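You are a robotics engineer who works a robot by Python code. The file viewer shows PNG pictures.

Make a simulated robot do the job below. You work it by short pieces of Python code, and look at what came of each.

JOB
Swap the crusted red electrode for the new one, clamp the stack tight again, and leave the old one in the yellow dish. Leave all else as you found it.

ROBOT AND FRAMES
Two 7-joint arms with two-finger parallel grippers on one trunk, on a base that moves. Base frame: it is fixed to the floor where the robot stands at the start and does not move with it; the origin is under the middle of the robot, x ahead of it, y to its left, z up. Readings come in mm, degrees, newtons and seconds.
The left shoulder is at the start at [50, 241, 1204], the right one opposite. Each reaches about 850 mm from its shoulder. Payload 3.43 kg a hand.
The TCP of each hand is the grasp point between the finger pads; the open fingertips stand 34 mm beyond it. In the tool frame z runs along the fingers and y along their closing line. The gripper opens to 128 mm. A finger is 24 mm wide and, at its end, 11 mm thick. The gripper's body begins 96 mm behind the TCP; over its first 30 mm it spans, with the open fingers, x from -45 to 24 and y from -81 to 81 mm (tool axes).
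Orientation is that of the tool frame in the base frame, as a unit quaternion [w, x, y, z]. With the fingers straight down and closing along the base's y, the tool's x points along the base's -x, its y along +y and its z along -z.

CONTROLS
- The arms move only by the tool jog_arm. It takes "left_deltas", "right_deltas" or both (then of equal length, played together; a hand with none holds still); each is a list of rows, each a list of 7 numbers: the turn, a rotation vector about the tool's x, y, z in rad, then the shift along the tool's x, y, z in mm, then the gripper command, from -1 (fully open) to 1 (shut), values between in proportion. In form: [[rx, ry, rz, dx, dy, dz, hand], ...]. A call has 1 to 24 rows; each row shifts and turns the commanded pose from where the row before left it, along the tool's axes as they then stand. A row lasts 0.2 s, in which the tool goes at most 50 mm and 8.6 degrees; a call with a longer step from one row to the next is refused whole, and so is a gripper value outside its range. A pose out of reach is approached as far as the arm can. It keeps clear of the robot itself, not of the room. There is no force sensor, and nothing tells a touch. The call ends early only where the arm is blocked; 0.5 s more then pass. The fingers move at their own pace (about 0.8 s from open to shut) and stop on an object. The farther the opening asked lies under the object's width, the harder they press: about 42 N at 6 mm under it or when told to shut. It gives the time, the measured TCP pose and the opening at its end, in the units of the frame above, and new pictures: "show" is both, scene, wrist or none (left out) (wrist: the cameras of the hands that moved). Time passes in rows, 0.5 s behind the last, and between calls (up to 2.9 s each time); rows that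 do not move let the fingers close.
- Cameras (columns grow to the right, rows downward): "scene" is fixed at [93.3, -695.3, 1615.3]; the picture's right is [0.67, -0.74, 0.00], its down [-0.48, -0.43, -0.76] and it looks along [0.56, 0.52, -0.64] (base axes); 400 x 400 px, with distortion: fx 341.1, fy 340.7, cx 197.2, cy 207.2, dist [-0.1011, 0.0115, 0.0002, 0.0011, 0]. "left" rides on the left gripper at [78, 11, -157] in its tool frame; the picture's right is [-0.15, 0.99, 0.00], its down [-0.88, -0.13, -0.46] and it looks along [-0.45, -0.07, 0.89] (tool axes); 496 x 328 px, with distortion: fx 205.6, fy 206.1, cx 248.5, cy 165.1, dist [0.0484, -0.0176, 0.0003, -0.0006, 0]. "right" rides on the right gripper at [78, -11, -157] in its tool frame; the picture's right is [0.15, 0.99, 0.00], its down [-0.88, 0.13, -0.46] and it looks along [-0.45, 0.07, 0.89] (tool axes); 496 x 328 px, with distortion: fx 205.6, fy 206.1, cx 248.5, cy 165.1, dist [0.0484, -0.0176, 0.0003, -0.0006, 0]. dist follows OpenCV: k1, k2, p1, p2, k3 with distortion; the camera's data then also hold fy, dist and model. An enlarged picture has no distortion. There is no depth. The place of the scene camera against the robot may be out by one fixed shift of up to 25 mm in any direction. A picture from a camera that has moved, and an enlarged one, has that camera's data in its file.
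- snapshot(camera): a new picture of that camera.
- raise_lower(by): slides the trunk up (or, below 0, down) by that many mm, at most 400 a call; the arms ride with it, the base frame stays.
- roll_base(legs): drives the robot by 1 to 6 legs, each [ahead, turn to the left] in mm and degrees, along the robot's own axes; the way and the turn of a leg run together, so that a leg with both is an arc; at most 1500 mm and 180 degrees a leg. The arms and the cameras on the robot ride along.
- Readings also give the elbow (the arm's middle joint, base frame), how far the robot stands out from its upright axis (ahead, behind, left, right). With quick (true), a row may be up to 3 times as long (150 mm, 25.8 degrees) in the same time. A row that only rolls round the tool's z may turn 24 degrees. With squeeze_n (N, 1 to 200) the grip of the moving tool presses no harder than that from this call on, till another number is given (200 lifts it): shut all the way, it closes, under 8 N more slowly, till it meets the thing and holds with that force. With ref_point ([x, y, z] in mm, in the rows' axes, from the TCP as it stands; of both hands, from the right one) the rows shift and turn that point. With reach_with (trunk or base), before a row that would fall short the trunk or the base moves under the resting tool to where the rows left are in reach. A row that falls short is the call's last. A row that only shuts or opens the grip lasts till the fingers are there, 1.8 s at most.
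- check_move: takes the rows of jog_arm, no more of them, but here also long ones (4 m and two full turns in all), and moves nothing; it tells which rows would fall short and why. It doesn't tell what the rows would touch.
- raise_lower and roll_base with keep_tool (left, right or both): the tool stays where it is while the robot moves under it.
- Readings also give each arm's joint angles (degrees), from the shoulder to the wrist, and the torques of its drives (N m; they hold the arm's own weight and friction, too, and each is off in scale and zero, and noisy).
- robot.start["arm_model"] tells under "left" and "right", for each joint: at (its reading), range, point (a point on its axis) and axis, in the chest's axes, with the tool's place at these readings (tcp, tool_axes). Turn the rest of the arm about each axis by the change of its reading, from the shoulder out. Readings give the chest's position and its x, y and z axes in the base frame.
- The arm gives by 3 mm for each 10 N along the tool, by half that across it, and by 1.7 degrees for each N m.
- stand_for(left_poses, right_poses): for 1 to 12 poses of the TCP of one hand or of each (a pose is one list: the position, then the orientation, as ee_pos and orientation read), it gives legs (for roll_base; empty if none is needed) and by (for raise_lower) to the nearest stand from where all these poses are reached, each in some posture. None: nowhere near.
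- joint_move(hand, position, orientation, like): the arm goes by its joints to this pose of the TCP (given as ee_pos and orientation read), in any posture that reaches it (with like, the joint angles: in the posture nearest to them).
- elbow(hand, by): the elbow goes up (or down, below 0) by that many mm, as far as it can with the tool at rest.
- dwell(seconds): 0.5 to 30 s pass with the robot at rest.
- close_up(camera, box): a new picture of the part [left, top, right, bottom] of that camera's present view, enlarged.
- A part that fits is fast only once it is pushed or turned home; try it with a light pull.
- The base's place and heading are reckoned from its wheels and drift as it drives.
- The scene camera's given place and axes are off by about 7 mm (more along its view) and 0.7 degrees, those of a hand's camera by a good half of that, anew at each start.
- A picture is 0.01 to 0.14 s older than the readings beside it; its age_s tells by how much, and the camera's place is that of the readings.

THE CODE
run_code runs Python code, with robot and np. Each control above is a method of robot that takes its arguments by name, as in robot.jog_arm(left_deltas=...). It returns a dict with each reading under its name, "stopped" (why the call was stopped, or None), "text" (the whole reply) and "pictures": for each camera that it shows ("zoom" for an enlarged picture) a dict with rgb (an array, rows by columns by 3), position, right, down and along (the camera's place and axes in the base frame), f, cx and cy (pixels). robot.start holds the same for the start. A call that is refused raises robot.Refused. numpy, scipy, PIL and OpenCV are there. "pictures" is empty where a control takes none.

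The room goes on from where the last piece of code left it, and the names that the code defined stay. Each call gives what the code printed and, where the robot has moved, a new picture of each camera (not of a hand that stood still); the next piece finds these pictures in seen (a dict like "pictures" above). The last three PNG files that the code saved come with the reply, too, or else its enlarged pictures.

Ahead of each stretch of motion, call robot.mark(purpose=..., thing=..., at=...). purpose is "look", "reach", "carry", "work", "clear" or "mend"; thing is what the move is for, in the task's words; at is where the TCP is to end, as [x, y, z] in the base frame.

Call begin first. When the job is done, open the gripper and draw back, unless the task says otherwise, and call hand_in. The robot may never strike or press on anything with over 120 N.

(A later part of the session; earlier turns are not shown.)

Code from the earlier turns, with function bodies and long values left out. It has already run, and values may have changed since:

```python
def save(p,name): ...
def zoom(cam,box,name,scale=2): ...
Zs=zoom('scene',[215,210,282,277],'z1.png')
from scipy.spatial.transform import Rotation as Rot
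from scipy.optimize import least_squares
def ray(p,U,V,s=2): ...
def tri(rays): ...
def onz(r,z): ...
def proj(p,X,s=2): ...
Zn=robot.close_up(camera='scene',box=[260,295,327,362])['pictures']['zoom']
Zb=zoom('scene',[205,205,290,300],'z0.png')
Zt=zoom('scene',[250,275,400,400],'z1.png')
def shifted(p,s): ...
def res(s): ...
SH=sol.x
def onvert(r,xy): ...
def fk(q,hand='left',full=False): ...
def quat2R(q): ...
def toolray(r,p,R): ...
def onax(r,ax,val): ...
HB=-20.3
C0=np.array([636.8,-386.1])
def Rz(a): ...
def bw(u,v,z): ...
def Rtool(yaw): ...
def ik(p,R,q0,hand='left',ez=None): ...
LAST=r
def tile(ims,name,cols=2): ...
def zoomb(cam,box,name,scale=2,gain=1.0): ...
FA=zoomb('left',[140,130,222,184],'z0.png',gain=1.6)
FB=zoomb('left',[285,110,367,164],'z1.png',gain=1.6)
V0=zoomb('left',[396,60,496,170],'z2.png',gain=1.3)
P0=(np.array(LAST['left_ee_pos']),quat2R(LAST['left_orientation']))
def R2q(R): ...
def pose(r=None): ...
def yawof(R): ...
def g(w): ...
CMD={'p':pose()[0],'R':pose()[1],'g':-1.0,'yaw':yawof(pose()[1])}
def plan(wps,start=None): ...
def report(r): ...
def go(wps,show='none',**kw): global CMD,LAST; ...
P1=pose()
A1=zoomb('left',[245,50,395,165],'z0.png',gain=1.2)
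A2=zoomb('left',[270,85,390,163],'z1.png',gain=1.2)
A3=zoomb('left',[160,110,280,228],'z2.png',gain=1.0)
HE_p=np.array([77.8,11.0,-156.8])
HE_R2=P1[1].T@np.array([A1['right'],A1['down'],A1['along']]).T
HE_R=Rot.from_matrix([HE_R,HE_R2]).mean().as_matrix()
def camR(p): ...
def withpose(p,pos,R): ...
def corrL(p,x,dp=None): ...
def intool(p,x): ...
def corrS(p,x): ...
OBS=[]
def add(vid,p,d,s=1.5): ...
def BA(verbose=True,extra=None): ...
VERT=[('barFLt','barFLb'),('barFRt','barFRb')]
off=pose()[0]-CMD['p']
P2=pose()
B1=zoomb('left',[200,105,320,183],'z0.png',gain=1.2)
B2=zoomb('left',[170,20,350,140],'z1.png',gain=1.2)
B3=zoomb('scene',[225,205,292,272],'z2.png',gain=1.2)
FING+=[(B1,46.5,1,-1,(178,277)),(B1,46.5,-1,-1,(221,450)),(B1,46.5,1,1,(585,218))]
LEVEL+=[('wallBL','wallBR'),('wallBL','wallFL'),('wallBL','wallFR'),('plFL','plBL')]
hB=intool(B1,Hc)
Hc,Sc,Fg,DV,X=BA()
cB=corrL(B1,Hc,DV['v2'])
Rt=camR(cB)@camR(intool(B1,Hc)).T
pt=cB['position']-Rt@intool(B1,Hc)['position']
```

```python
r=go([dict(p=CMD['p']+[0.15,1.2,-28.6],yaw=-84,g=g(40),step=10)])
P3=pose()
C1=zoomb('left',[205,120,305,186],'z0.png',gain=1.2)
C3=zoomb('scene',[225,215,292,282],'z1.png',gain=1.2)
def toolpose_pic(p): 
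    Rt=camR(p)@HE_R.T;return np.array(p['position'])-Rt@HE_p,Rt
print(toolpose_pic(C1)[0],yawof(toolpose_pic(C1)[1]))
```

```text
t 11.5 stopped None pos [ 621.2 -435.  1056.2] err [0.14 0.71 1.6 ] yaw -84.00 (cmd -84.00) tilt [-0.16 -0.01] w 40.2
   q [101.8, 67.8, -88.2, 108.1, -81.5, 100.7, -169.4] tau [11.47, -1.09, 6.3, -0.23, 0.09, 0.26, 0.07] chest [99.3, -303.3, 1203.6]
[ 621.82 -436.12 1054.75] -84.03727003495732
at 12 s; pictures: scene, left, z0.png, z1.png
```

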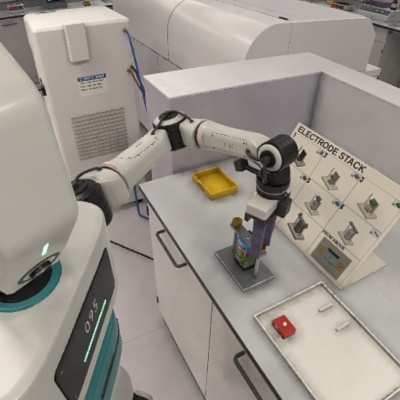

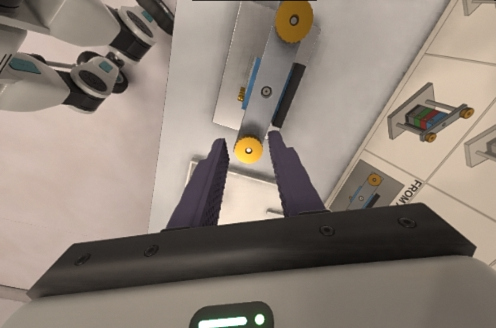

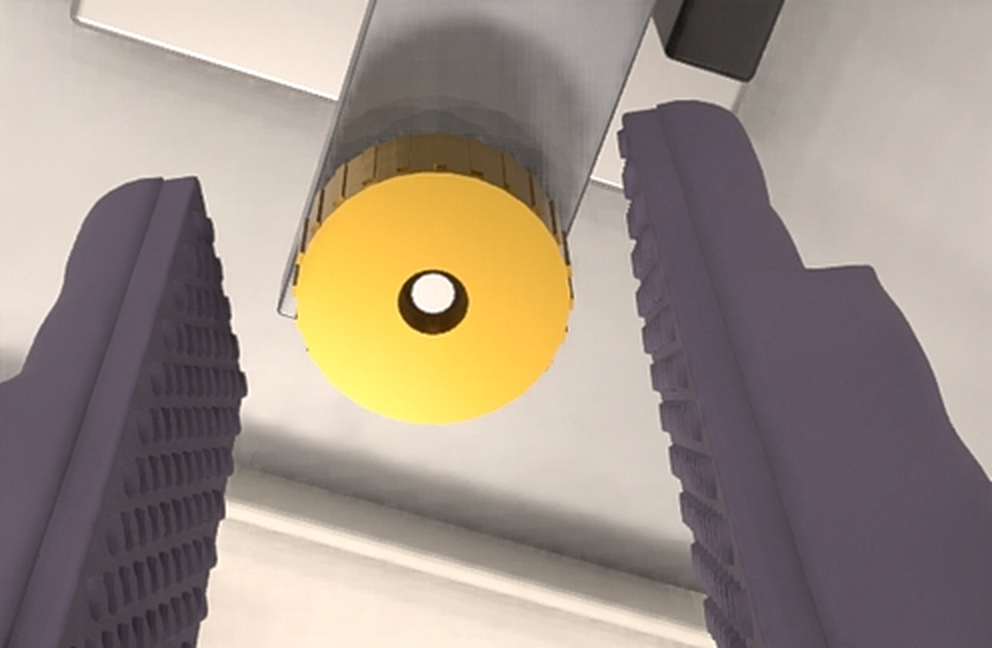

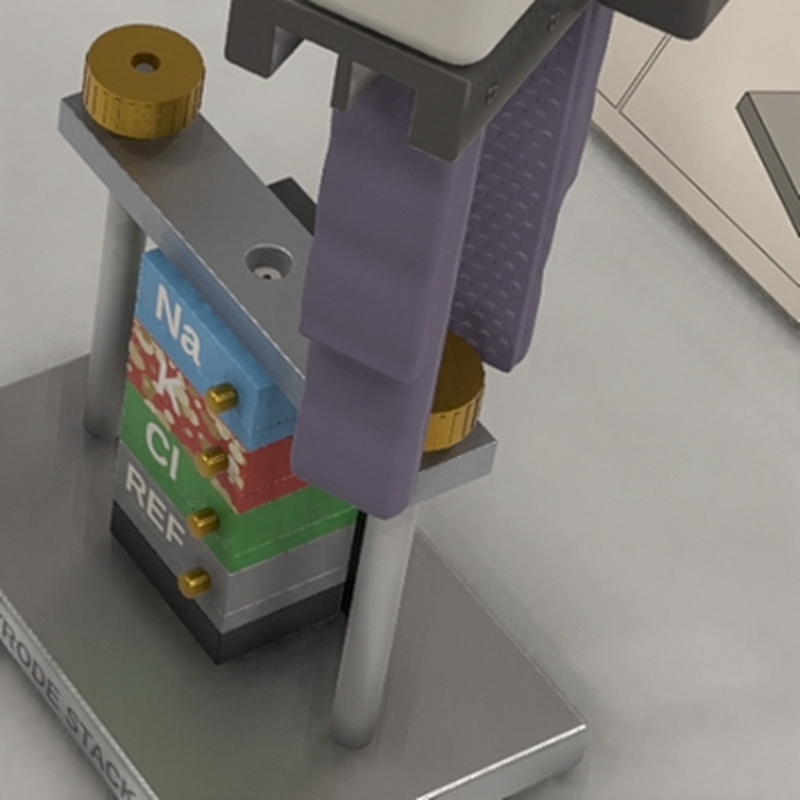

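```python
print(toolpose_pic(A1)[0],P1[0],toolpose_pic(B1)[0],P2[0],toolpose_pic(C1)[0],P3[0])
add('v3',C1,dict(nutR=(433,302),plFR=(72,20),barFRt=(277,313),wallBR=(751,81),wallFR=(668,57)),1.5)
FING+=[(C1,40.2,1,-1,(197,176)),(C1,40.2,-1,-1,(248,385)),(C1,40.2,1,1,(621,115))]
add('S',C3,dict(tip3=(512,372)),2)
add('v3',C1,dict(tip3=proj(intool(C1,Hc),[-11.66,20.1+0.44,33.85])),2)
OBS[:]=[o for o in OBS if o[2]!='nip']
Hc,Sc,Fg,DV,X=BA(verbose=False)
print(Hc,Sc,Fg,DV)
for k in ('nutR','nutL','hole','naFL','plFL'): print(k,X[k])
def toolpose_corr(p,dp=None):
    c=corrL(p,Hc,dp);t=intool(p,Hc);Rt=camR(c)@camR(t).T
    return c['position']-Rt@t['position'],Rt
pt,Rt=toolpose_corr(C1,DV['v3']);print(pt,'nutR in tool',Rt.T@(X['nutR']-pt),'bar top',Rt.T@(X['hole']-pt))
for z in (20.5,21.5,22.5):
    t=intool(C1,Hc);print(z,onax(ray(t,433,302),2,z),np.linalg.norm(onax(ray(t,296,302),2,z)-onax(ray(t,571,302),2,z)))
```

```text
[ 565.54 -449.62 1121.08] [ 566.1 -449.3 1120.8] [ 620.7  -437.8  1083.12] [ 621.6 -437.  1083.3] [ 621.82 -436.12 1054.75] [ 621.2 -435.  1056.2]
[ 1.69  0.95  3.93 -0.25 -0.1   0.26] [-0.35 -3.48  9.66 -0.19 -0.64 -0.45] [11.63 -0.14  0.48] {'v0': array([ 0.03,  0.04,  0.04,  0.  , -0.01,  0.02]), 'v1': array([-0.17, -0.14, -0.25, -0.02,  0.07,  0.02]), 'v2': array([ 0.68,  0.26,  0.14,  0.01, -0.06, -0.  ]), 'v3': array([-0.41, -0.15,  0.05, -0.02,  0.03, -0.03])}
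nutR [ 621.8  -436.5  1032.12]
nutL [ 658.26 -339.47 1032.16]
hole [ 640.05 -387.76 1016.07]
naFL [ 632.32 -360.82 1006.8 ]
plFL [ 619.04 -302.28  914.78]
[ 621.28 -436.32 1054.83] nutR in tool [-0.25  0.55 22.71] bar top [46.33 23.79 38.73]
20.5 [ 0.7   0.78 20.5 ] 25.65661449557183
21.5 [ 0.27  0.71 21.5 ] 25.803872628490037
22.5 [-0.15  0.65 22.5 ] 25.951130761408233
at 12 s; pictures: none, as the robot has not moved
```

```python
robot.mark(purpose='work',thing='right clamp nut: unscrew',at=[622,-436,1055])
r=go([dict(p=CMD['p']+CMD['R']@[-0.2,0.5,0.3],g=g(30),n=1),dict(g=1.0,n=1,hold=1)])
D1=zoomb('left',[205,120,305,186],'z0.png',gain=1.2)
r=go([dict(yaw=CMD['yaw']+32,astep=8)])
D2=zoomb('left',[205,120,305,186],'z1.png',gain=1.2)
D3=zoomb('scene',[215,215,292,292],'z2.png',gain=1.2)
```

```text
t 12.9 stopped None pos [ 622.5 -434.6 1055.4] err [0.93 1.26 1.1 ] yaw -84.00 (cmd -84.00) tilt [-0.32 -0.02] w 24.5
   q [101.8, 68.0, -88.1, 108.0, -81.4, 100.8, -169.6] tau [11.17, -1.31, 6.19, -0.42, -0.08, 0.24, 0.05] chest [99.2, -303.3, 1203.6]
t 14.1 stopped None pos [ 622.1 -434.8 1055.4] err [0.53 1.06 1.1 ] yaw -51.95 (cmd -52.00) tilt [-0.16  0.2 ] w 24.5
   q [101.3, 67.8, -87.5, 108.1, -81.6, 101.1, -137.3] tau [10.4, -1.26, 6.24, -0.51, 0.07, 0.22, 0.12] chest [99.3, -303.3, 1203.6]
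at 14 s; pictures: scene, left, z0.png, z1.png, z2.png
```

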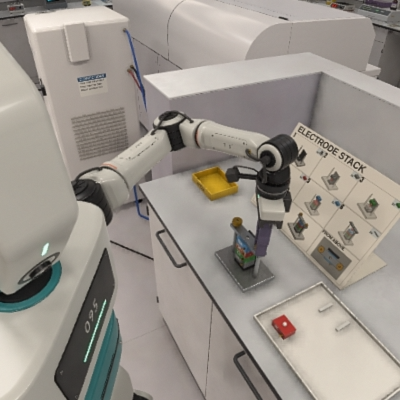

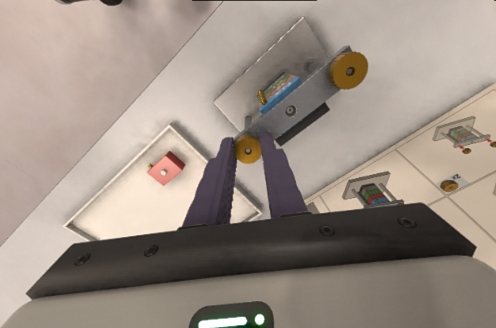

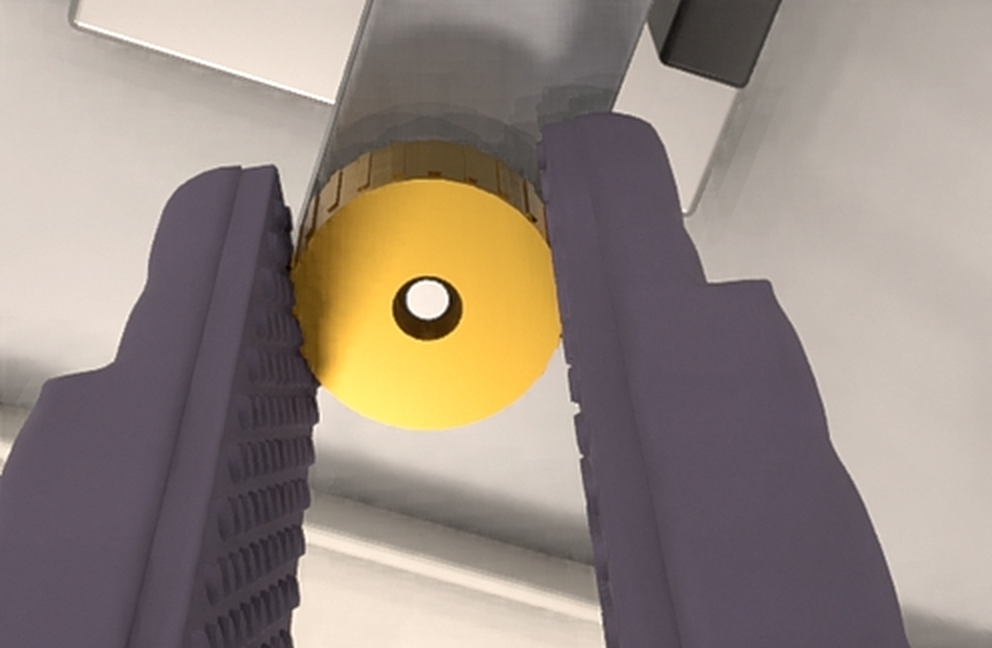

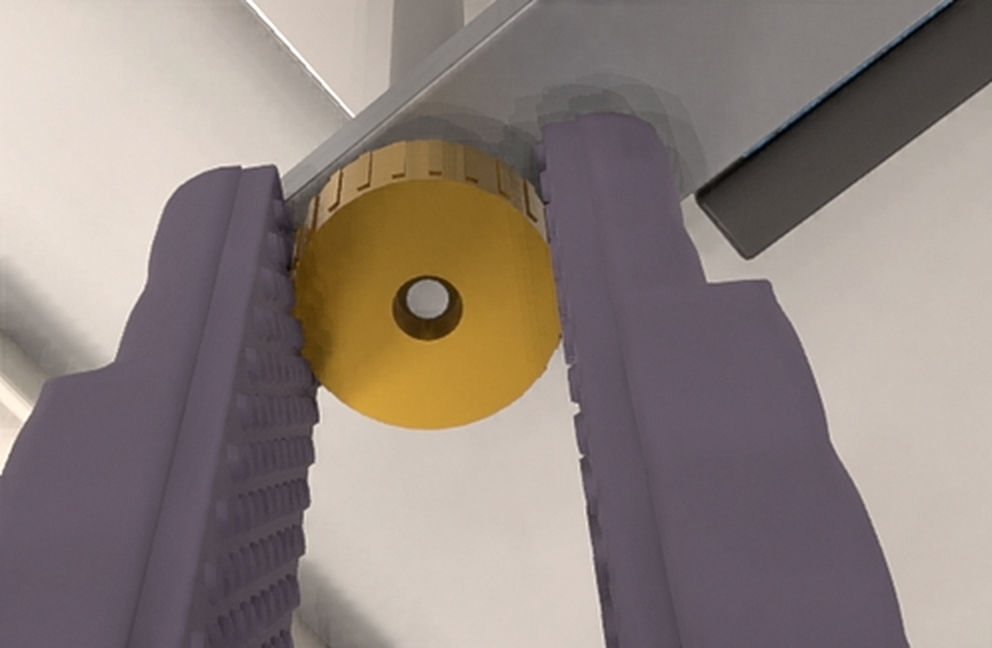

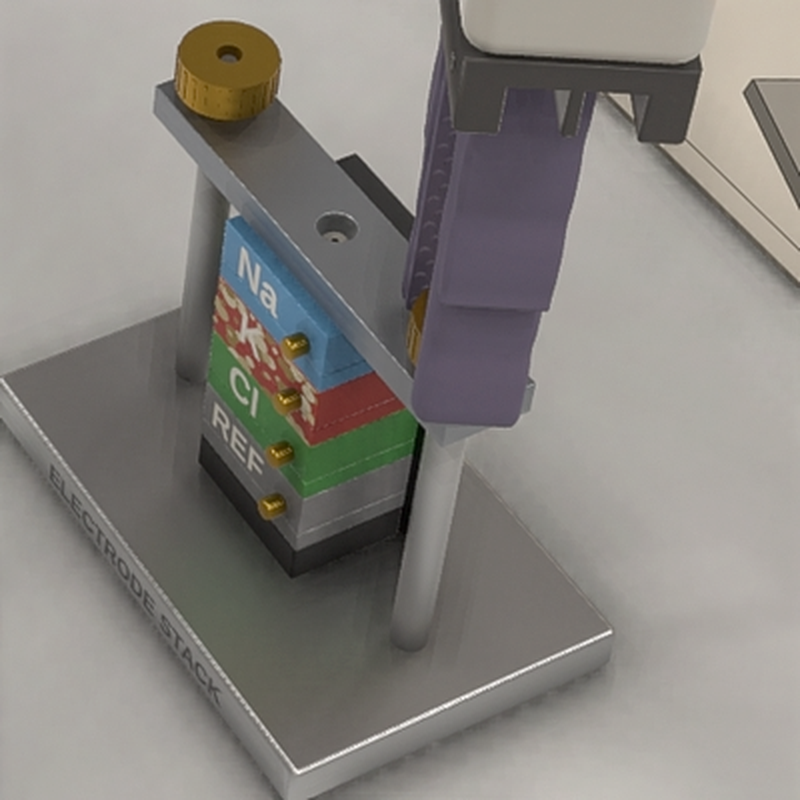

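```python
print('plate FR now',onz(ray(corrS(D3,Sc),294,771),X['plFR'][2]),X['plFR'],'BR',onz(ray(corrS(D3,Sc),612,630),X['plFR'][2]),X['plBR'])
def turn_wps(total,rise,chunks=3):
    """roll rows of up to 23 degrees, with a short row between that also follows the thread"""
    w=[];y=CMD['yaw'];p=CMD['p'].copy();sg=np.sign(total);per=total/chunks
    for k in range(chunks):
        half=(per-sg*8)/2
        y+=half;w.append(dict(yaw=y,astep=23.5))
        y+=sg*8;p=p+[0,0,rise/chunks];w.append(dict(yaw=y,p=p.copy(),n=1))
        y+=half;w.append(dict(yaw=y,astep=23.5))
    return w
try:
    r=go([dict(yaw=CMD['yaw']+300,p=CMD['p']+[0,0,1.4],astep=22)])
except robot.Refused as e:
    print('refused',e)
    r=go(turn_wps(300,1.4))
D4=zoomb('left',[205,120,305,186],'z0.png',gain=1.2)
D5=zoomb('scene',[215,215,292,292],'z1.png',gain=1.2)
```

```text
plate FR now [ 568.11 -438.97  914.75] [ 568.2  -439.42  914.75] BR [ 658.84 -473.51  914.75] [ 658.38 -473.44  914.77]
t 17.3 stopped None pos [ 623.2 -434.6 1056.8] err [1.63 1.26 1.1 ] yaw -111.86 (cmd 248.00) tilt [-0.09 -0.06] w 24.4
   q [108.9, 67.8, -96.3, 108.1, -79.8, 98.3, 162.2] tau [10.62, -2.8, 6.05, -0.2, 0.09, 0.38, 0.14] chest [99.3, -303.3, 1202.8]
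at 17 s; pictures: scene, left, z0.png, z1.png
```

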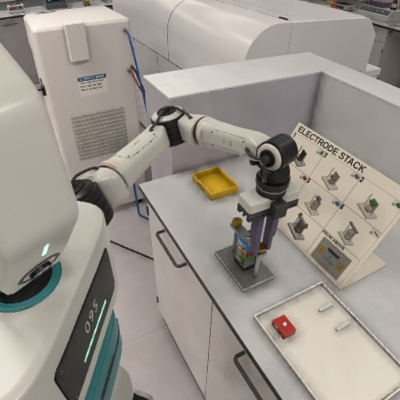

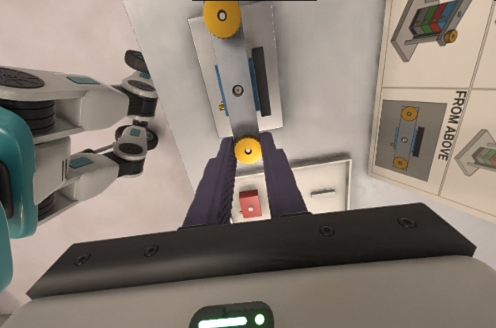

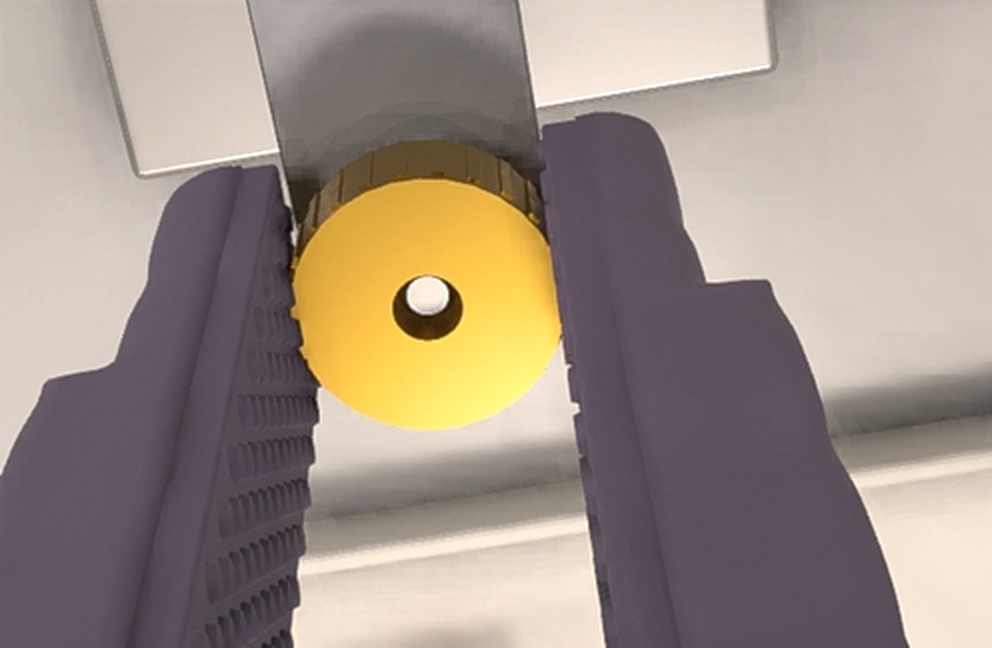

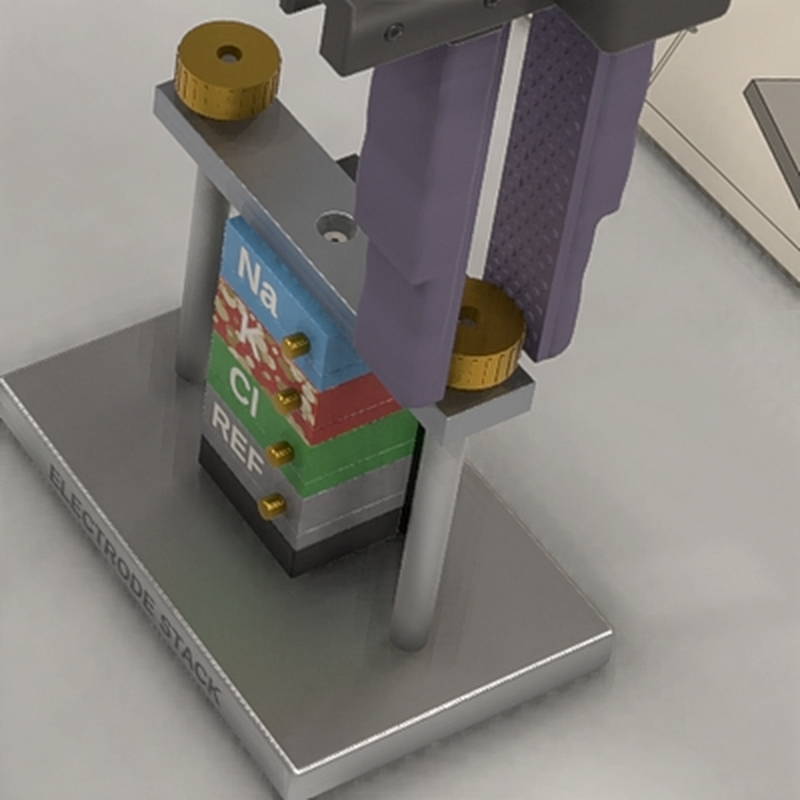

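```python
def studmeas(p,cu=427,cv=305,show=False):
    a=np.asarray(p['rgb']).astype(float);x0,y0=int(cu/2)-24,int(cv/2)-26
    c=a[y0:y0+50,x0:x0+48];mx=c.max(2);mn=c.min(2)
    m=((mx-mn)<0.22*mx)&(mx>90)
    ys,xs=np.nonzero(m)
    if len(xs)==0: return None
    return round((xs.mean()+x0)*2+.5,1),round((ys.mean()+y0)*2+.5,1),'bottom',(ys.max()+y0)*2+1.5,'n',len(xs)
NB=[205,120,305,186]
print([studmeas(p) for p in (D1,D2,D4)])
r=go([dict(p=CMD['p']+[0,0,2.0],n=1)])
D6=zoomb('left',NB,'z0.png',gain=1.2);print(studmeas(D6))
D7=zoomb('scene',[215,215,292,292],'z1.png',gain=1.2)
```

```text
[(np.float64(427.2), np.float64(299.2), 'bottom', np.float64(319.5), 'n', 342), (np.float64(427.5), np.float64(298.6), 'bottom', np.float64(317.5), 'n', 312), (np.float64(427.2), np.float64(295.6), 'bottom', np.float64(313.5), 'n', 319)]
t 17.5 stopped None pos [ 623.2 -434.6 1056.8] err [ 1.63  1.26 -0.9 ] yaw -111.86 (cmd 248.00) tilt [-0.09 -0.06] w 24.4
   q [108.9, 67.9, -96.3, 108.2, -79.8, 98.3, 162.2] tau [12.21, -3.42, 6.92, -0.14, 0.09, 0.45, 0.11] chest [99.4, -303.4, 1202.8]
(np.float64(427.3), np.float64(295.6), 'bottom', np.float64(313.5), 'n', 322)
at 18 s; pictures: scene, z0.png, z1.png
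```

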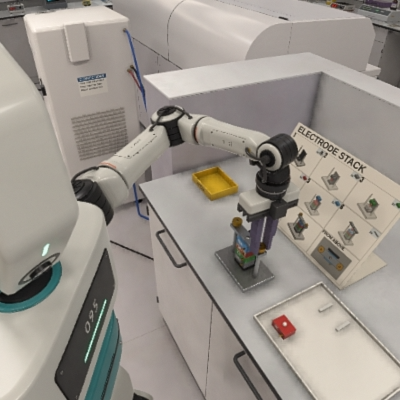

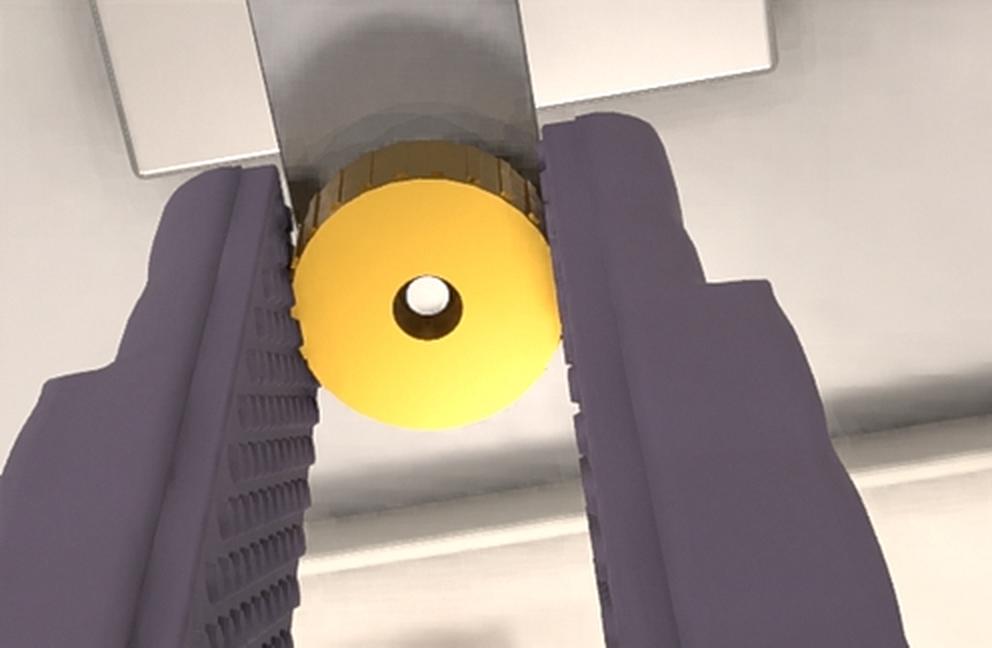

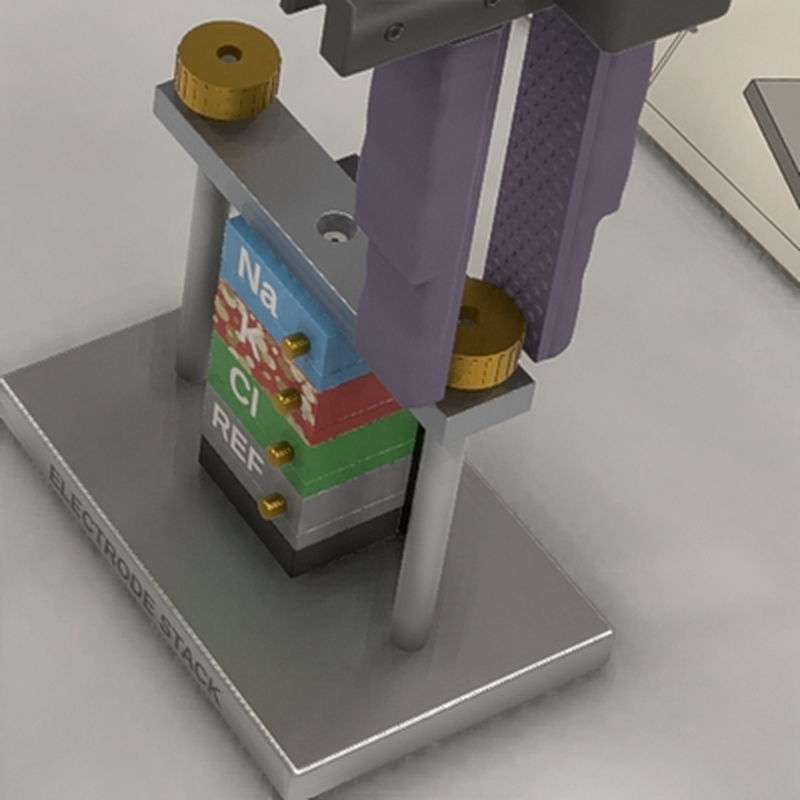

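```python
ZG0=1054.3;XYR=CMD['p'][:2].copy();YLO,YHI=-82,248
turned={'R':332}
def unscrew_stroke(key,xy,ylo,yhi,pitch=1.05,bias=1.6):
    z=ZG0+turned[key]/360*pitch
    go([dict(g=g(37),p=np.r_[xy,z],n=1,hold=2),dict(yaw=ylo,astep=23.5),dict(g=1.0,n=1,hold=1)])
    a=robot.close_up(camera='left',box=NB)['pictures']['zoom']
    d=yhi-ylo
    go([dict(yaw=yhi,p=np.r_[xy,z+d/360*pitch+bias],astep=23.5)])
    turned[key]+=d
    b=zoomb('left',NB,'z0.png',gain=1.2)
    print('turned',turned[key],'stud',studmeas(a),studmeas(b))
    return a,b
a,b=unscrew_stroke('R',XYR,YLO,YHI)
D7=zoomb('scene',[215,215,292,292],'z1.png',gain=1.2)
```

```text
t 22.4 stopped None pos [ 620.7 -434.  1054. ] err [-0.87  1.86 -1.27] yaw -81.97 (cmd -82.00) tilt [-0.24 -0.1 ] w 24.8
   q [101.2, 68.2, -87.8, 108.4, -81.8, 100.5, -167.5] tau [11.06, -1.38, 6.32, -0.46, -0.07, 0.23, 0.12] chest [99.4, -303.6, 1206.3]
t 25.9 stopped None pos [ 622.6 -434.3 1056.6] err [ 1.03  1.56 -1.23] yaw -111.60 (cmd 248.00) tilt [-0.06  0.09] w 24.8
   q [108.8, 67.8, -96.5, 108.1, -79.7, 98.3, 162.4] tau [12.6, -3.76, 7.64, -1.14, -0.03, 0.49, 0.12] chest [99.0, -303.8, 1205.1]
turned 662 stud (np.float64(427.4), np.float64(301.6), 'bottom', np.float64(319.5), 'n', 318) (np.float64(426.7), np.float64(297.3), 'bottom', np.float64(313.5), 'n', 252)
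at 26 s; pictures: scene, z0.png, z1.png
```

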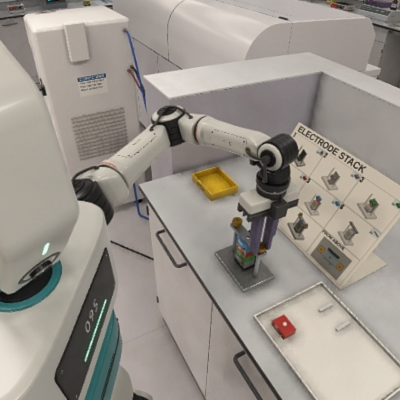

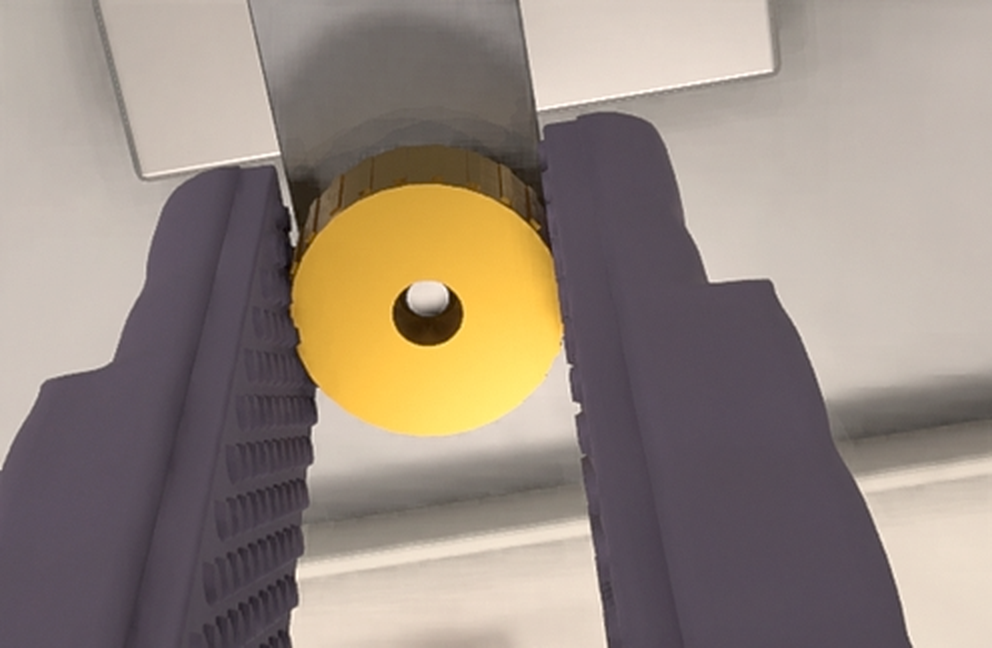

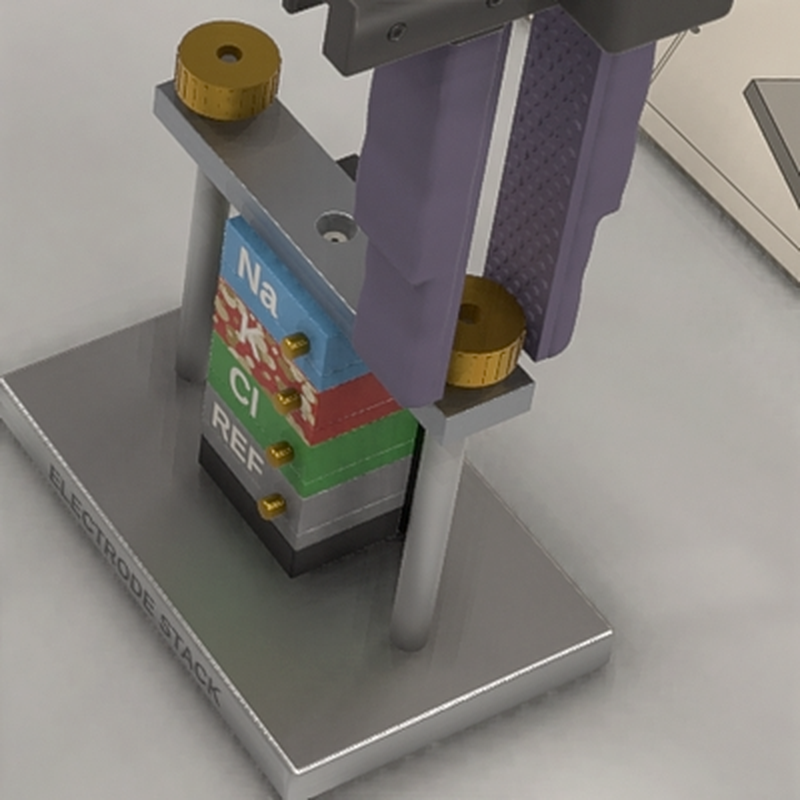

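```python
def jacF(q,dtau,hand='left'):
    q=np.array(q,float);p0,R0=fk(q,hand);J=[]
    for i in range(7):
        q2=q.copy();q2[i]+=0.01;p1,R1=fk(q2,hand);J.append((p1-p0)/1000/np.radians(0.01))
    J=np.array(J)
    return np.linalg.lstsq(J,np.array(dtau),rcond=None)[0]
print('force now (chest axes)',jacF(LAST['left_joint angles'],np.array(LAST['left_joint torques'])-[10.62,-2.8,6.05,-0.2,0.09,0.38,0.14]))
r=go([dict(n=1)])
print('force after an idle row',jacF(LAST['left_joint angles'],np.array(LAST['left_joint torques'])-[10.62,-2.8,6.05,-0.2,0.09,0.38,0.14]))
a,b=unscrew_stroke('R',XYR,YLO,YHI,pitch=1.5)
D7=zoomb('scene',[215,215,292,292],'z1.png',gain=1.2)
print('force',jacF(LAST['left_joint angles'],np.array(LAST['left_joint torques'])-[10.62,-2.8,6.05,-0.2,0.09,0.38,0.14]))
```

```text
force now (chest axes) [ 1.94 -0.37  4.61]
t 26.1 stopped None pos [ 622.6 -434.3 1056.6] err [ 1.03  1.56 -1.23] yaw -111.60 (cmd 248.00) tilt [-0.06  0.09] w 24.8
   q [108.8, 67.8, -96.5, 108.1, -79.7, 98.3, 162.4] tau [13.39, -2.89, 7.88, -0.69, -0.13, 0.33, 0.03] chest [99.0, -303.8, 1205.2]
force after an idle row [0.52 0.67 6.8 ]
t 31.3 stopped None pos [ 621.5 -435.1 1058.8] err [-0.07  0.76  1.74] yaw -81.97 (cmd -82.00) tilt [-0.11  0.4 ] w 24.8
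   q [100.6, 67.8, -86.6, 108.1, -81.9, 101.4, -167.1] tau [11.01, -1.93, 6.06, -0.37, 0.07, 0.29, -0.01] chest [98.8, -304.9, 1206.5]
t 34.8 stopped None pos [ 622.9 -435.3 1060.8] err [1.33 0.56 0.77] yaw -112.02 (cmd 248.00) tilt [0.03 0.16] w 24.8
   q [109.9, 67.6, -97.6, 108.1, -79.5, 98.1, 162.2] tau [13.14, -2.98, 7.47, -0.05, 0.22, 0.8, 0.19] chest [99.2, -305.2, 1206.6]
turned 992 stud (np.float64(427.9), np.float64(288.6), 'bottom', np.float64(305.5), 'n', 255) (np.float64(424.9), np.float64(283.8), 'bottom', np.float64(295.5), 'n', 156)
force [-2.06  0.05  6.89]
at 35 s; pictures: scene, z0.png, z1.png
```

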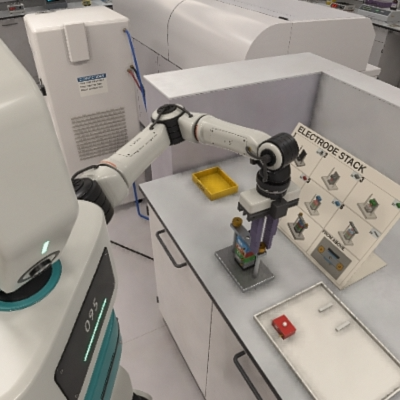

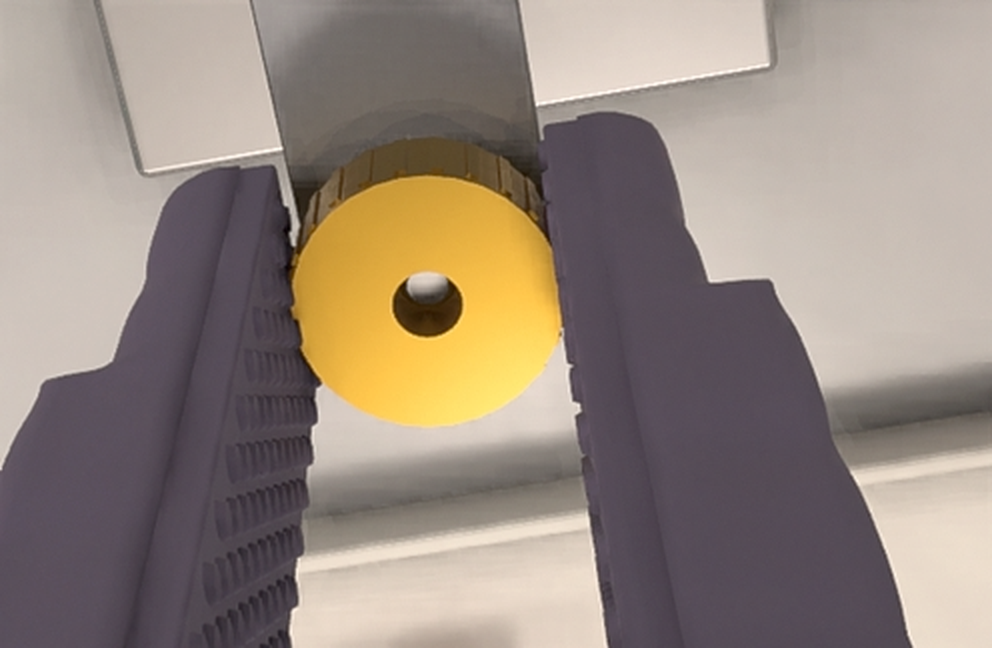

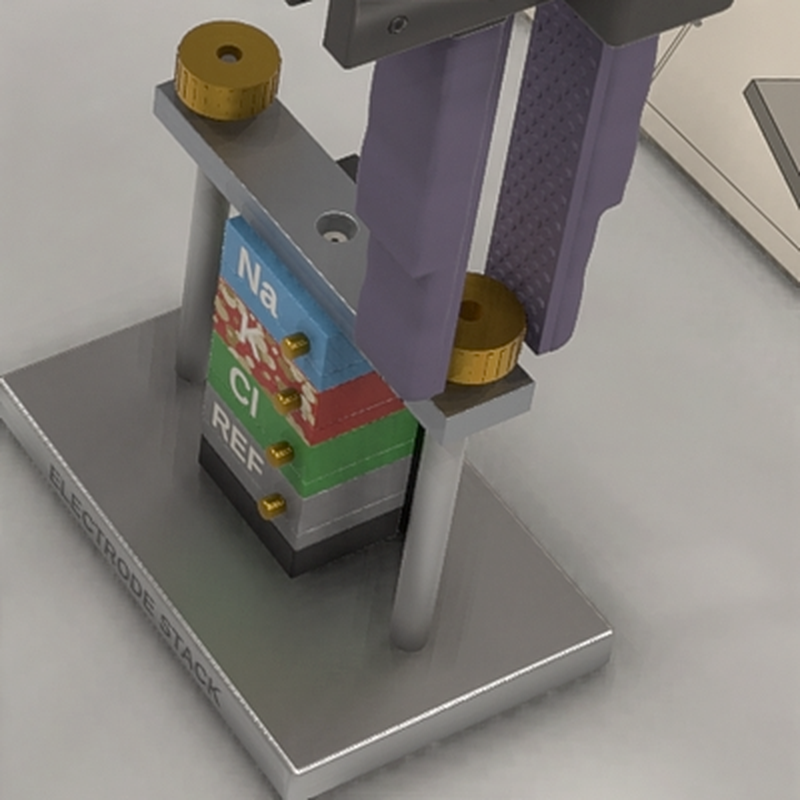

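```python
TAU0=np.array([10.62,-2.8,6.05,-0.2,0.09,0.38,0.14])
a,b=unscrew_stroke('R',XYR,YLO,YHI,pitch=1.2)
D8=zoomb('scene',[215,215,292,292],'z1.png',gain=1.2)
print('force',jacF(LAST['left_joint angles'],np.array(LAST['left_joint torques'])-TAU0))
```

```text
t 39.7 stopped None pos [ 622.1 -433.4 1059.3] err [0.53 2.46 1.69] yaw -82.05 (cmd -82.00) tilt [-0.25  0.06] w 24.5
   q [101.5, 67.9, -87.1, 108.0, -81.4, 101.5, -167.4] tau [11.12, -2.57, 6.27, -0.44, 0.16, 0.19, 0.12] chest [98.7, -303.6, 1203.5]
t 43.2 stopped None pos [ 622.  -433.3 1059.7] err [ 0.43  2.56 -0.61] yaw -111.60 (cmd 248.00) tilt [0.19 0.13] w 24.4
   q [110.8, 67.6, -98.2, 108.2, -79.3, 98.1, 162.6] tau [12.24, -5.3, 7.87, -0.52, 0.2, -0.03, 0.18] chest [100.1, -303.6, 1204.4]
turned 1322 stud (np.float64(430.7), np.float64(289.9), 'bottom', np.float64(299.5), 'n', 145) (np.float64(423.6), np.float64(285.1), 'bottom', np.float64(291.5), 'n', 50)
force [ 3.2  -4.34  3.32]
at 43 s; pictures: scene, z0.png, z1.png
```

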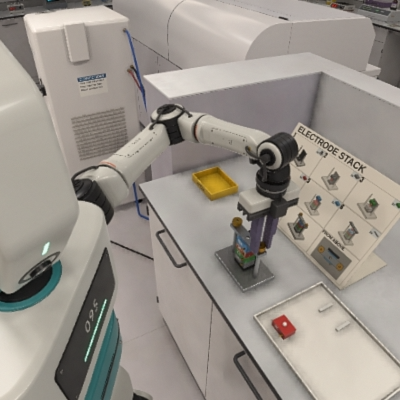

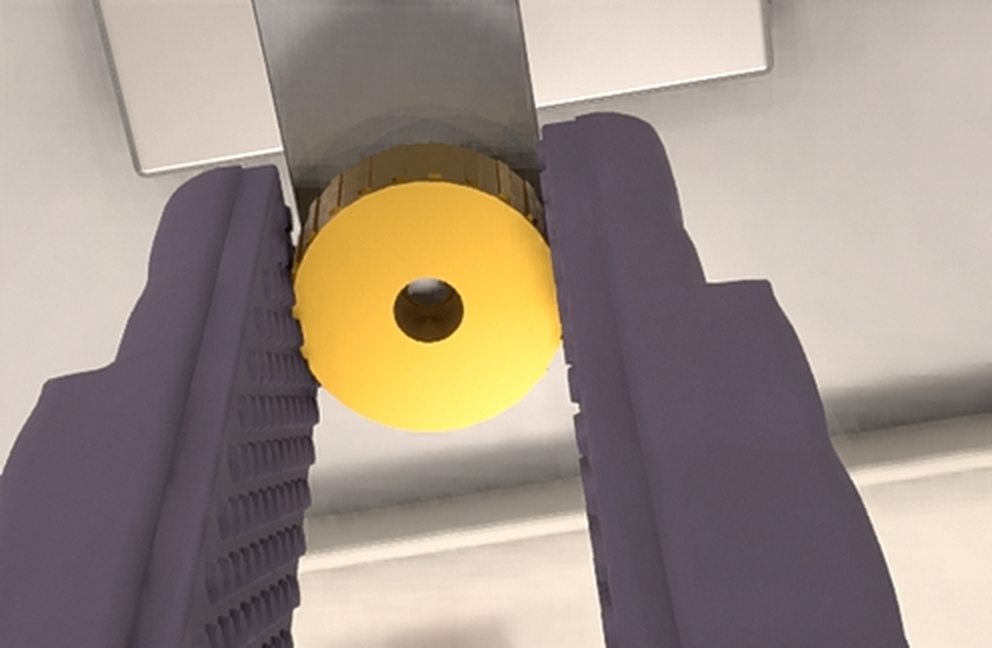

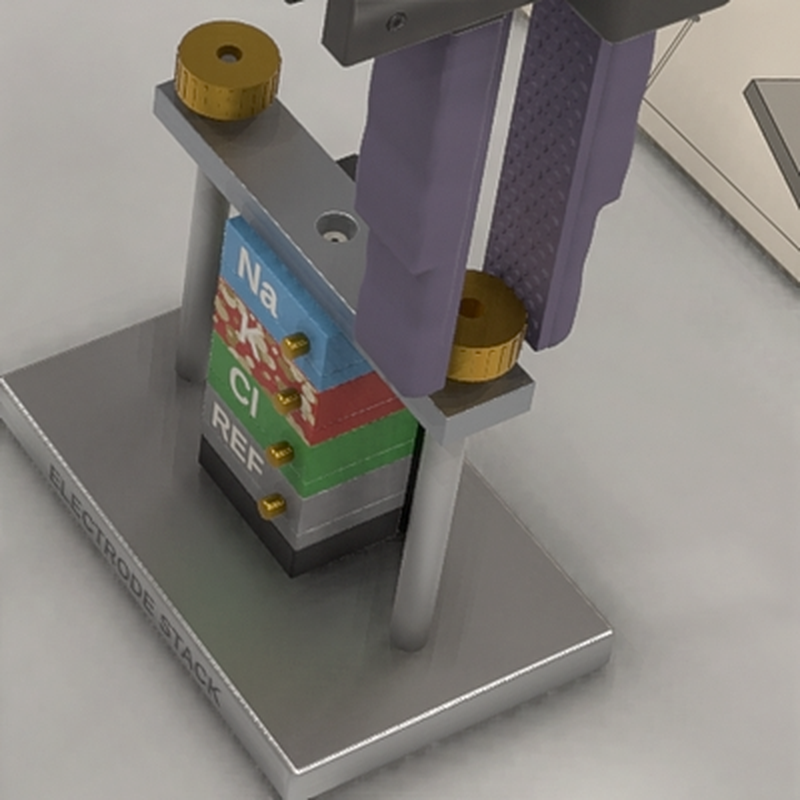

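```python
SB=[215,215,292,292]
def brass(p):
    a=np.asarray(p['rgb']).astype(float);return np.clip(((a[...,0]-a[...,2])/(a.sum(2)+1)-0.1)/0.2,0,1)*((a[...,1]>0.55*a[...,0]))
def nut_v(p,u0,u1,v0,v1):
    m=brass(p)[v0//2:v1//2,u0//2:u1//2];vs=np.arange(v0//2,v1//2)[:,None]*2+.5
    return round(float((m*vs).sum()/m.sum()),2)
print([nut_v(p,484,516,240,410) for p in (D5,D7,D8)], proj(corrS(D5,Sc),X['nutR'])-proj(corrS(D5,Sc),X['nutR']+[0,0,1]))
a,b=unscrew_stroke('R',XYR,YLO,YHI,pitch=1.1,bias=2.0)
D9=zoomb('scene',SB,'z1.png',gain=1.2);print(nut_v(D9,484,516,240,410))
print('force',jacF(LAST['left_joint angles'],np.array(LAST['left_joint torques'])-TAU0))
```

```text
[336.78, 331.62, 329.03] [-0.55  2.97]
t 48.0 stopped None pos [ 621.7 -433.7 1059.5] err [0.13 2.16 1.16] yaw -81.97 (cmd -82.00) tilt [-0.15 -0.17] w 23.9
   q [103.3, 67.8, -89.1, 107.8, -80.8, 101.0, -167.5] tau [10.95, -1.42, 6.18, -0.6, 0.02, 0.31, 0.11] chest [100.0, -303.5, 1203.2]
t 51.5 stopped None pos [ 622.2 -434.  1062.3] err [0.63 1.86 0.95] yaw -111.60 (cmd 248.00) tilt [0. 0.] w 23.9
   q [109.2, 67.9, -96.1, 108.2, -79.5, 98.7, 162.7] tau [11.03, -4.18, 6.36, -0.68, 0.04, 0.31, 0.1] chest [99.3, -303.3, 1206.2]
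turned 1652 stud (np.float64(432.2), np.float64(281.5), 'bottom', np.float64(287.5), 'n', 40) None
317.92
force [ 2.32 -1.76  0.04]
at 51 s; pictures: scene, z0.png, z1.png
```

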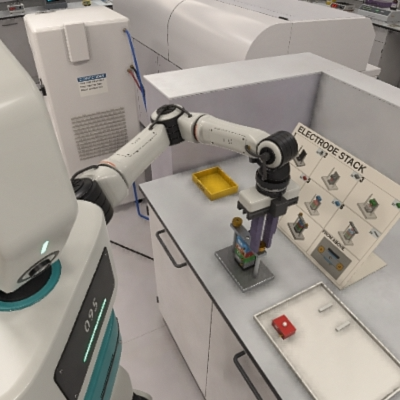

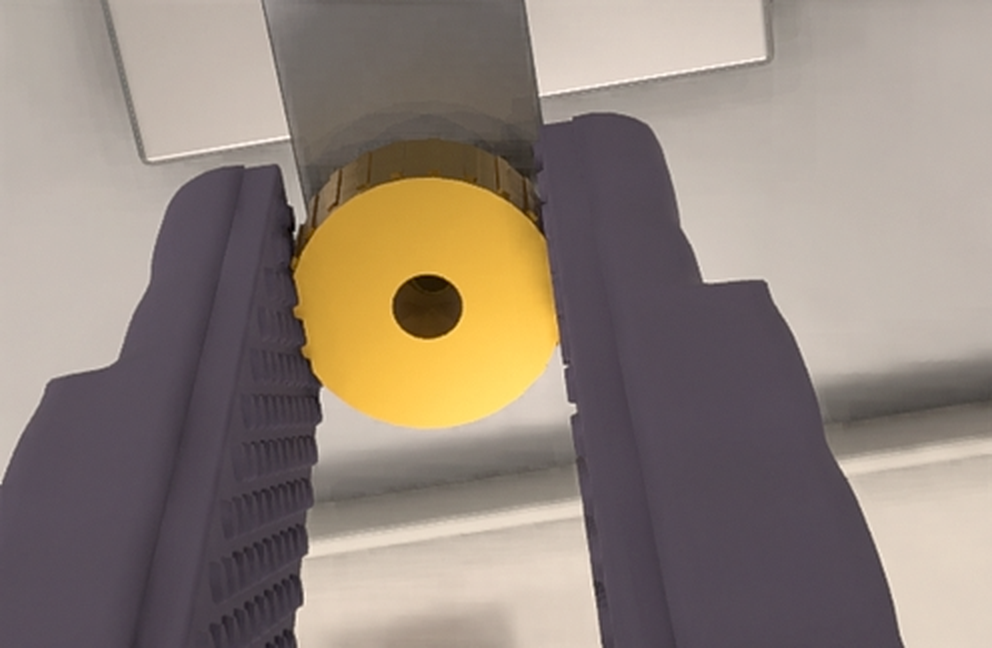

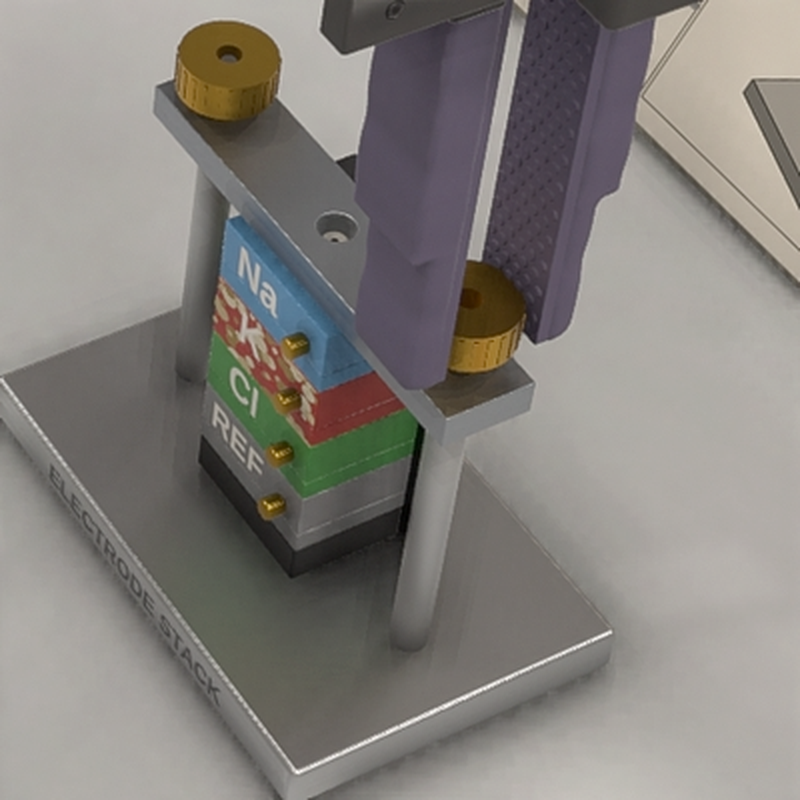

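```python
for p,rd in [(D1,[622.5,-434.6,1055.4]),(D2,[622.1,-434.8,1055.4]),(D4,[623.2,-434.6,1056.8]),(a,[621.7,-433.7,1059.5]),(b,[622.2,-434,1062.3])]:
    t,Rt=toolpose_pic(p);print(t,Rt.T@(p['position']-np.array(rd)))
NUTR_IN_HAND=b
OFF=np.array([0.6,1.0,0.5])   # measured minus commanded
def cmdp(p): return np.array(p,float)-OFF
def go2(wps,**kw):
    try: return go(wps,**kw)
    except robot.Refused as e:
        print('refused',e);raise
SPOT_R=bw(42,-255,0)
robot.mark(purpose='carry',thing='right clamp nut to the tray',at=[SPOT_R[0],SPOT_R[1],942])
r=go([dict(p=CMD['p']+[0,0,8],n=1),dict(p=CMD['p']+[0,0,24],n=1),
      dict(p=cmdp(bw(22,-160,1075)),yaw=160,astep=18),
      dict(p=cmdp(bw(42,-250,1000)),yaw=80,astep=17),
      dict(p=cmdp(bw(42,-255,965)),yaw=70,n=2)])
P4=pose()
E1=zoomb('left',[150,60,400,225],'z0.png',gain=1.0)
E2=zoomb('scene',[255,275,365,385],'z1.png',gain=1.0)
```

```text
[ 621.55 -435.58 1055.18] [  76.93    9.95 -156.58]
[ 621.42 -435.73 1054.86] [  77.48    9.89 -156.26]
[ 621.5  -436.04 1054.99] [  75.83    9.95 -154.99]
[ 622.26 -435.49 1059.36] [  75.95   11.3  -156.66]
[ 621.79 -435.03 1062.77] [  76.69   11.   -157.27]
Traceback (most recent call last):
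  File "code27", line 12, in <module>
    r=go([dict(p=CMD['p']+[0,0,8],n=1),dict(p=CMD['p']+[0,0,24],n=1),
  File "code13", line 38, in go
    r=robot.jog_arm(left_deltas=rows,**({'show':show} if show!='none' else {}),**kw)
Refused: row 3 steps farther than a row can; nothing moved
at 51 s; pictures: scene
```

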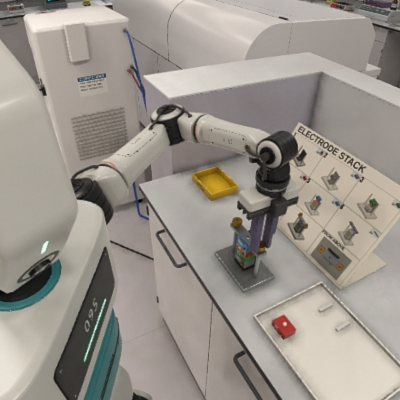

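```python
OFF=np.array([0.0,0.0,0.4])
r=go([dict(p=CMD['p']+[0,0,8],n=1),dict(p=CMD['p']+[0,0,24],yaw=240,n=1),
      dict(p=cmdp(bw(22,-160,1075)),yaw=181,n=7),
      dict(p=cmdp(bw(42,-248,1000)),yaw=114,n=8),
      dict(p=cmdp(bw(42,-255,965)),yaw=89,n=3)])
P4=pose()
E1=zoomb('left',[150,30,400,225],'z0.png',gain=1.0)
E2=zoomb('scene',[255,275,365,385],'z1.png',gain=1.0)
print(toolpose_pic(E1)[0],CMD['p'])
```

```text
t 56.0 stopped None pos [ 588.1 -639.   965.3] err [0.38 0.83 0.7 ] yaw 89.35 (cmd 89.00) tilt [-0.08 -0.24] w 23.9
   q [92.1, 30.7, -94.3, 73.7, -87.3, 87.4, 5.6] tau [17.38, 0.13, 6.39, -0.23, 0.05, 0.14, 0.02] chest [99.4, -303.2, 1205.6]
[ 586.72 -639.46  964.52] [ 587.72 -639.83  964.6 ]
at 56 s; pictures: scene, left, z0.png, z1.png
```

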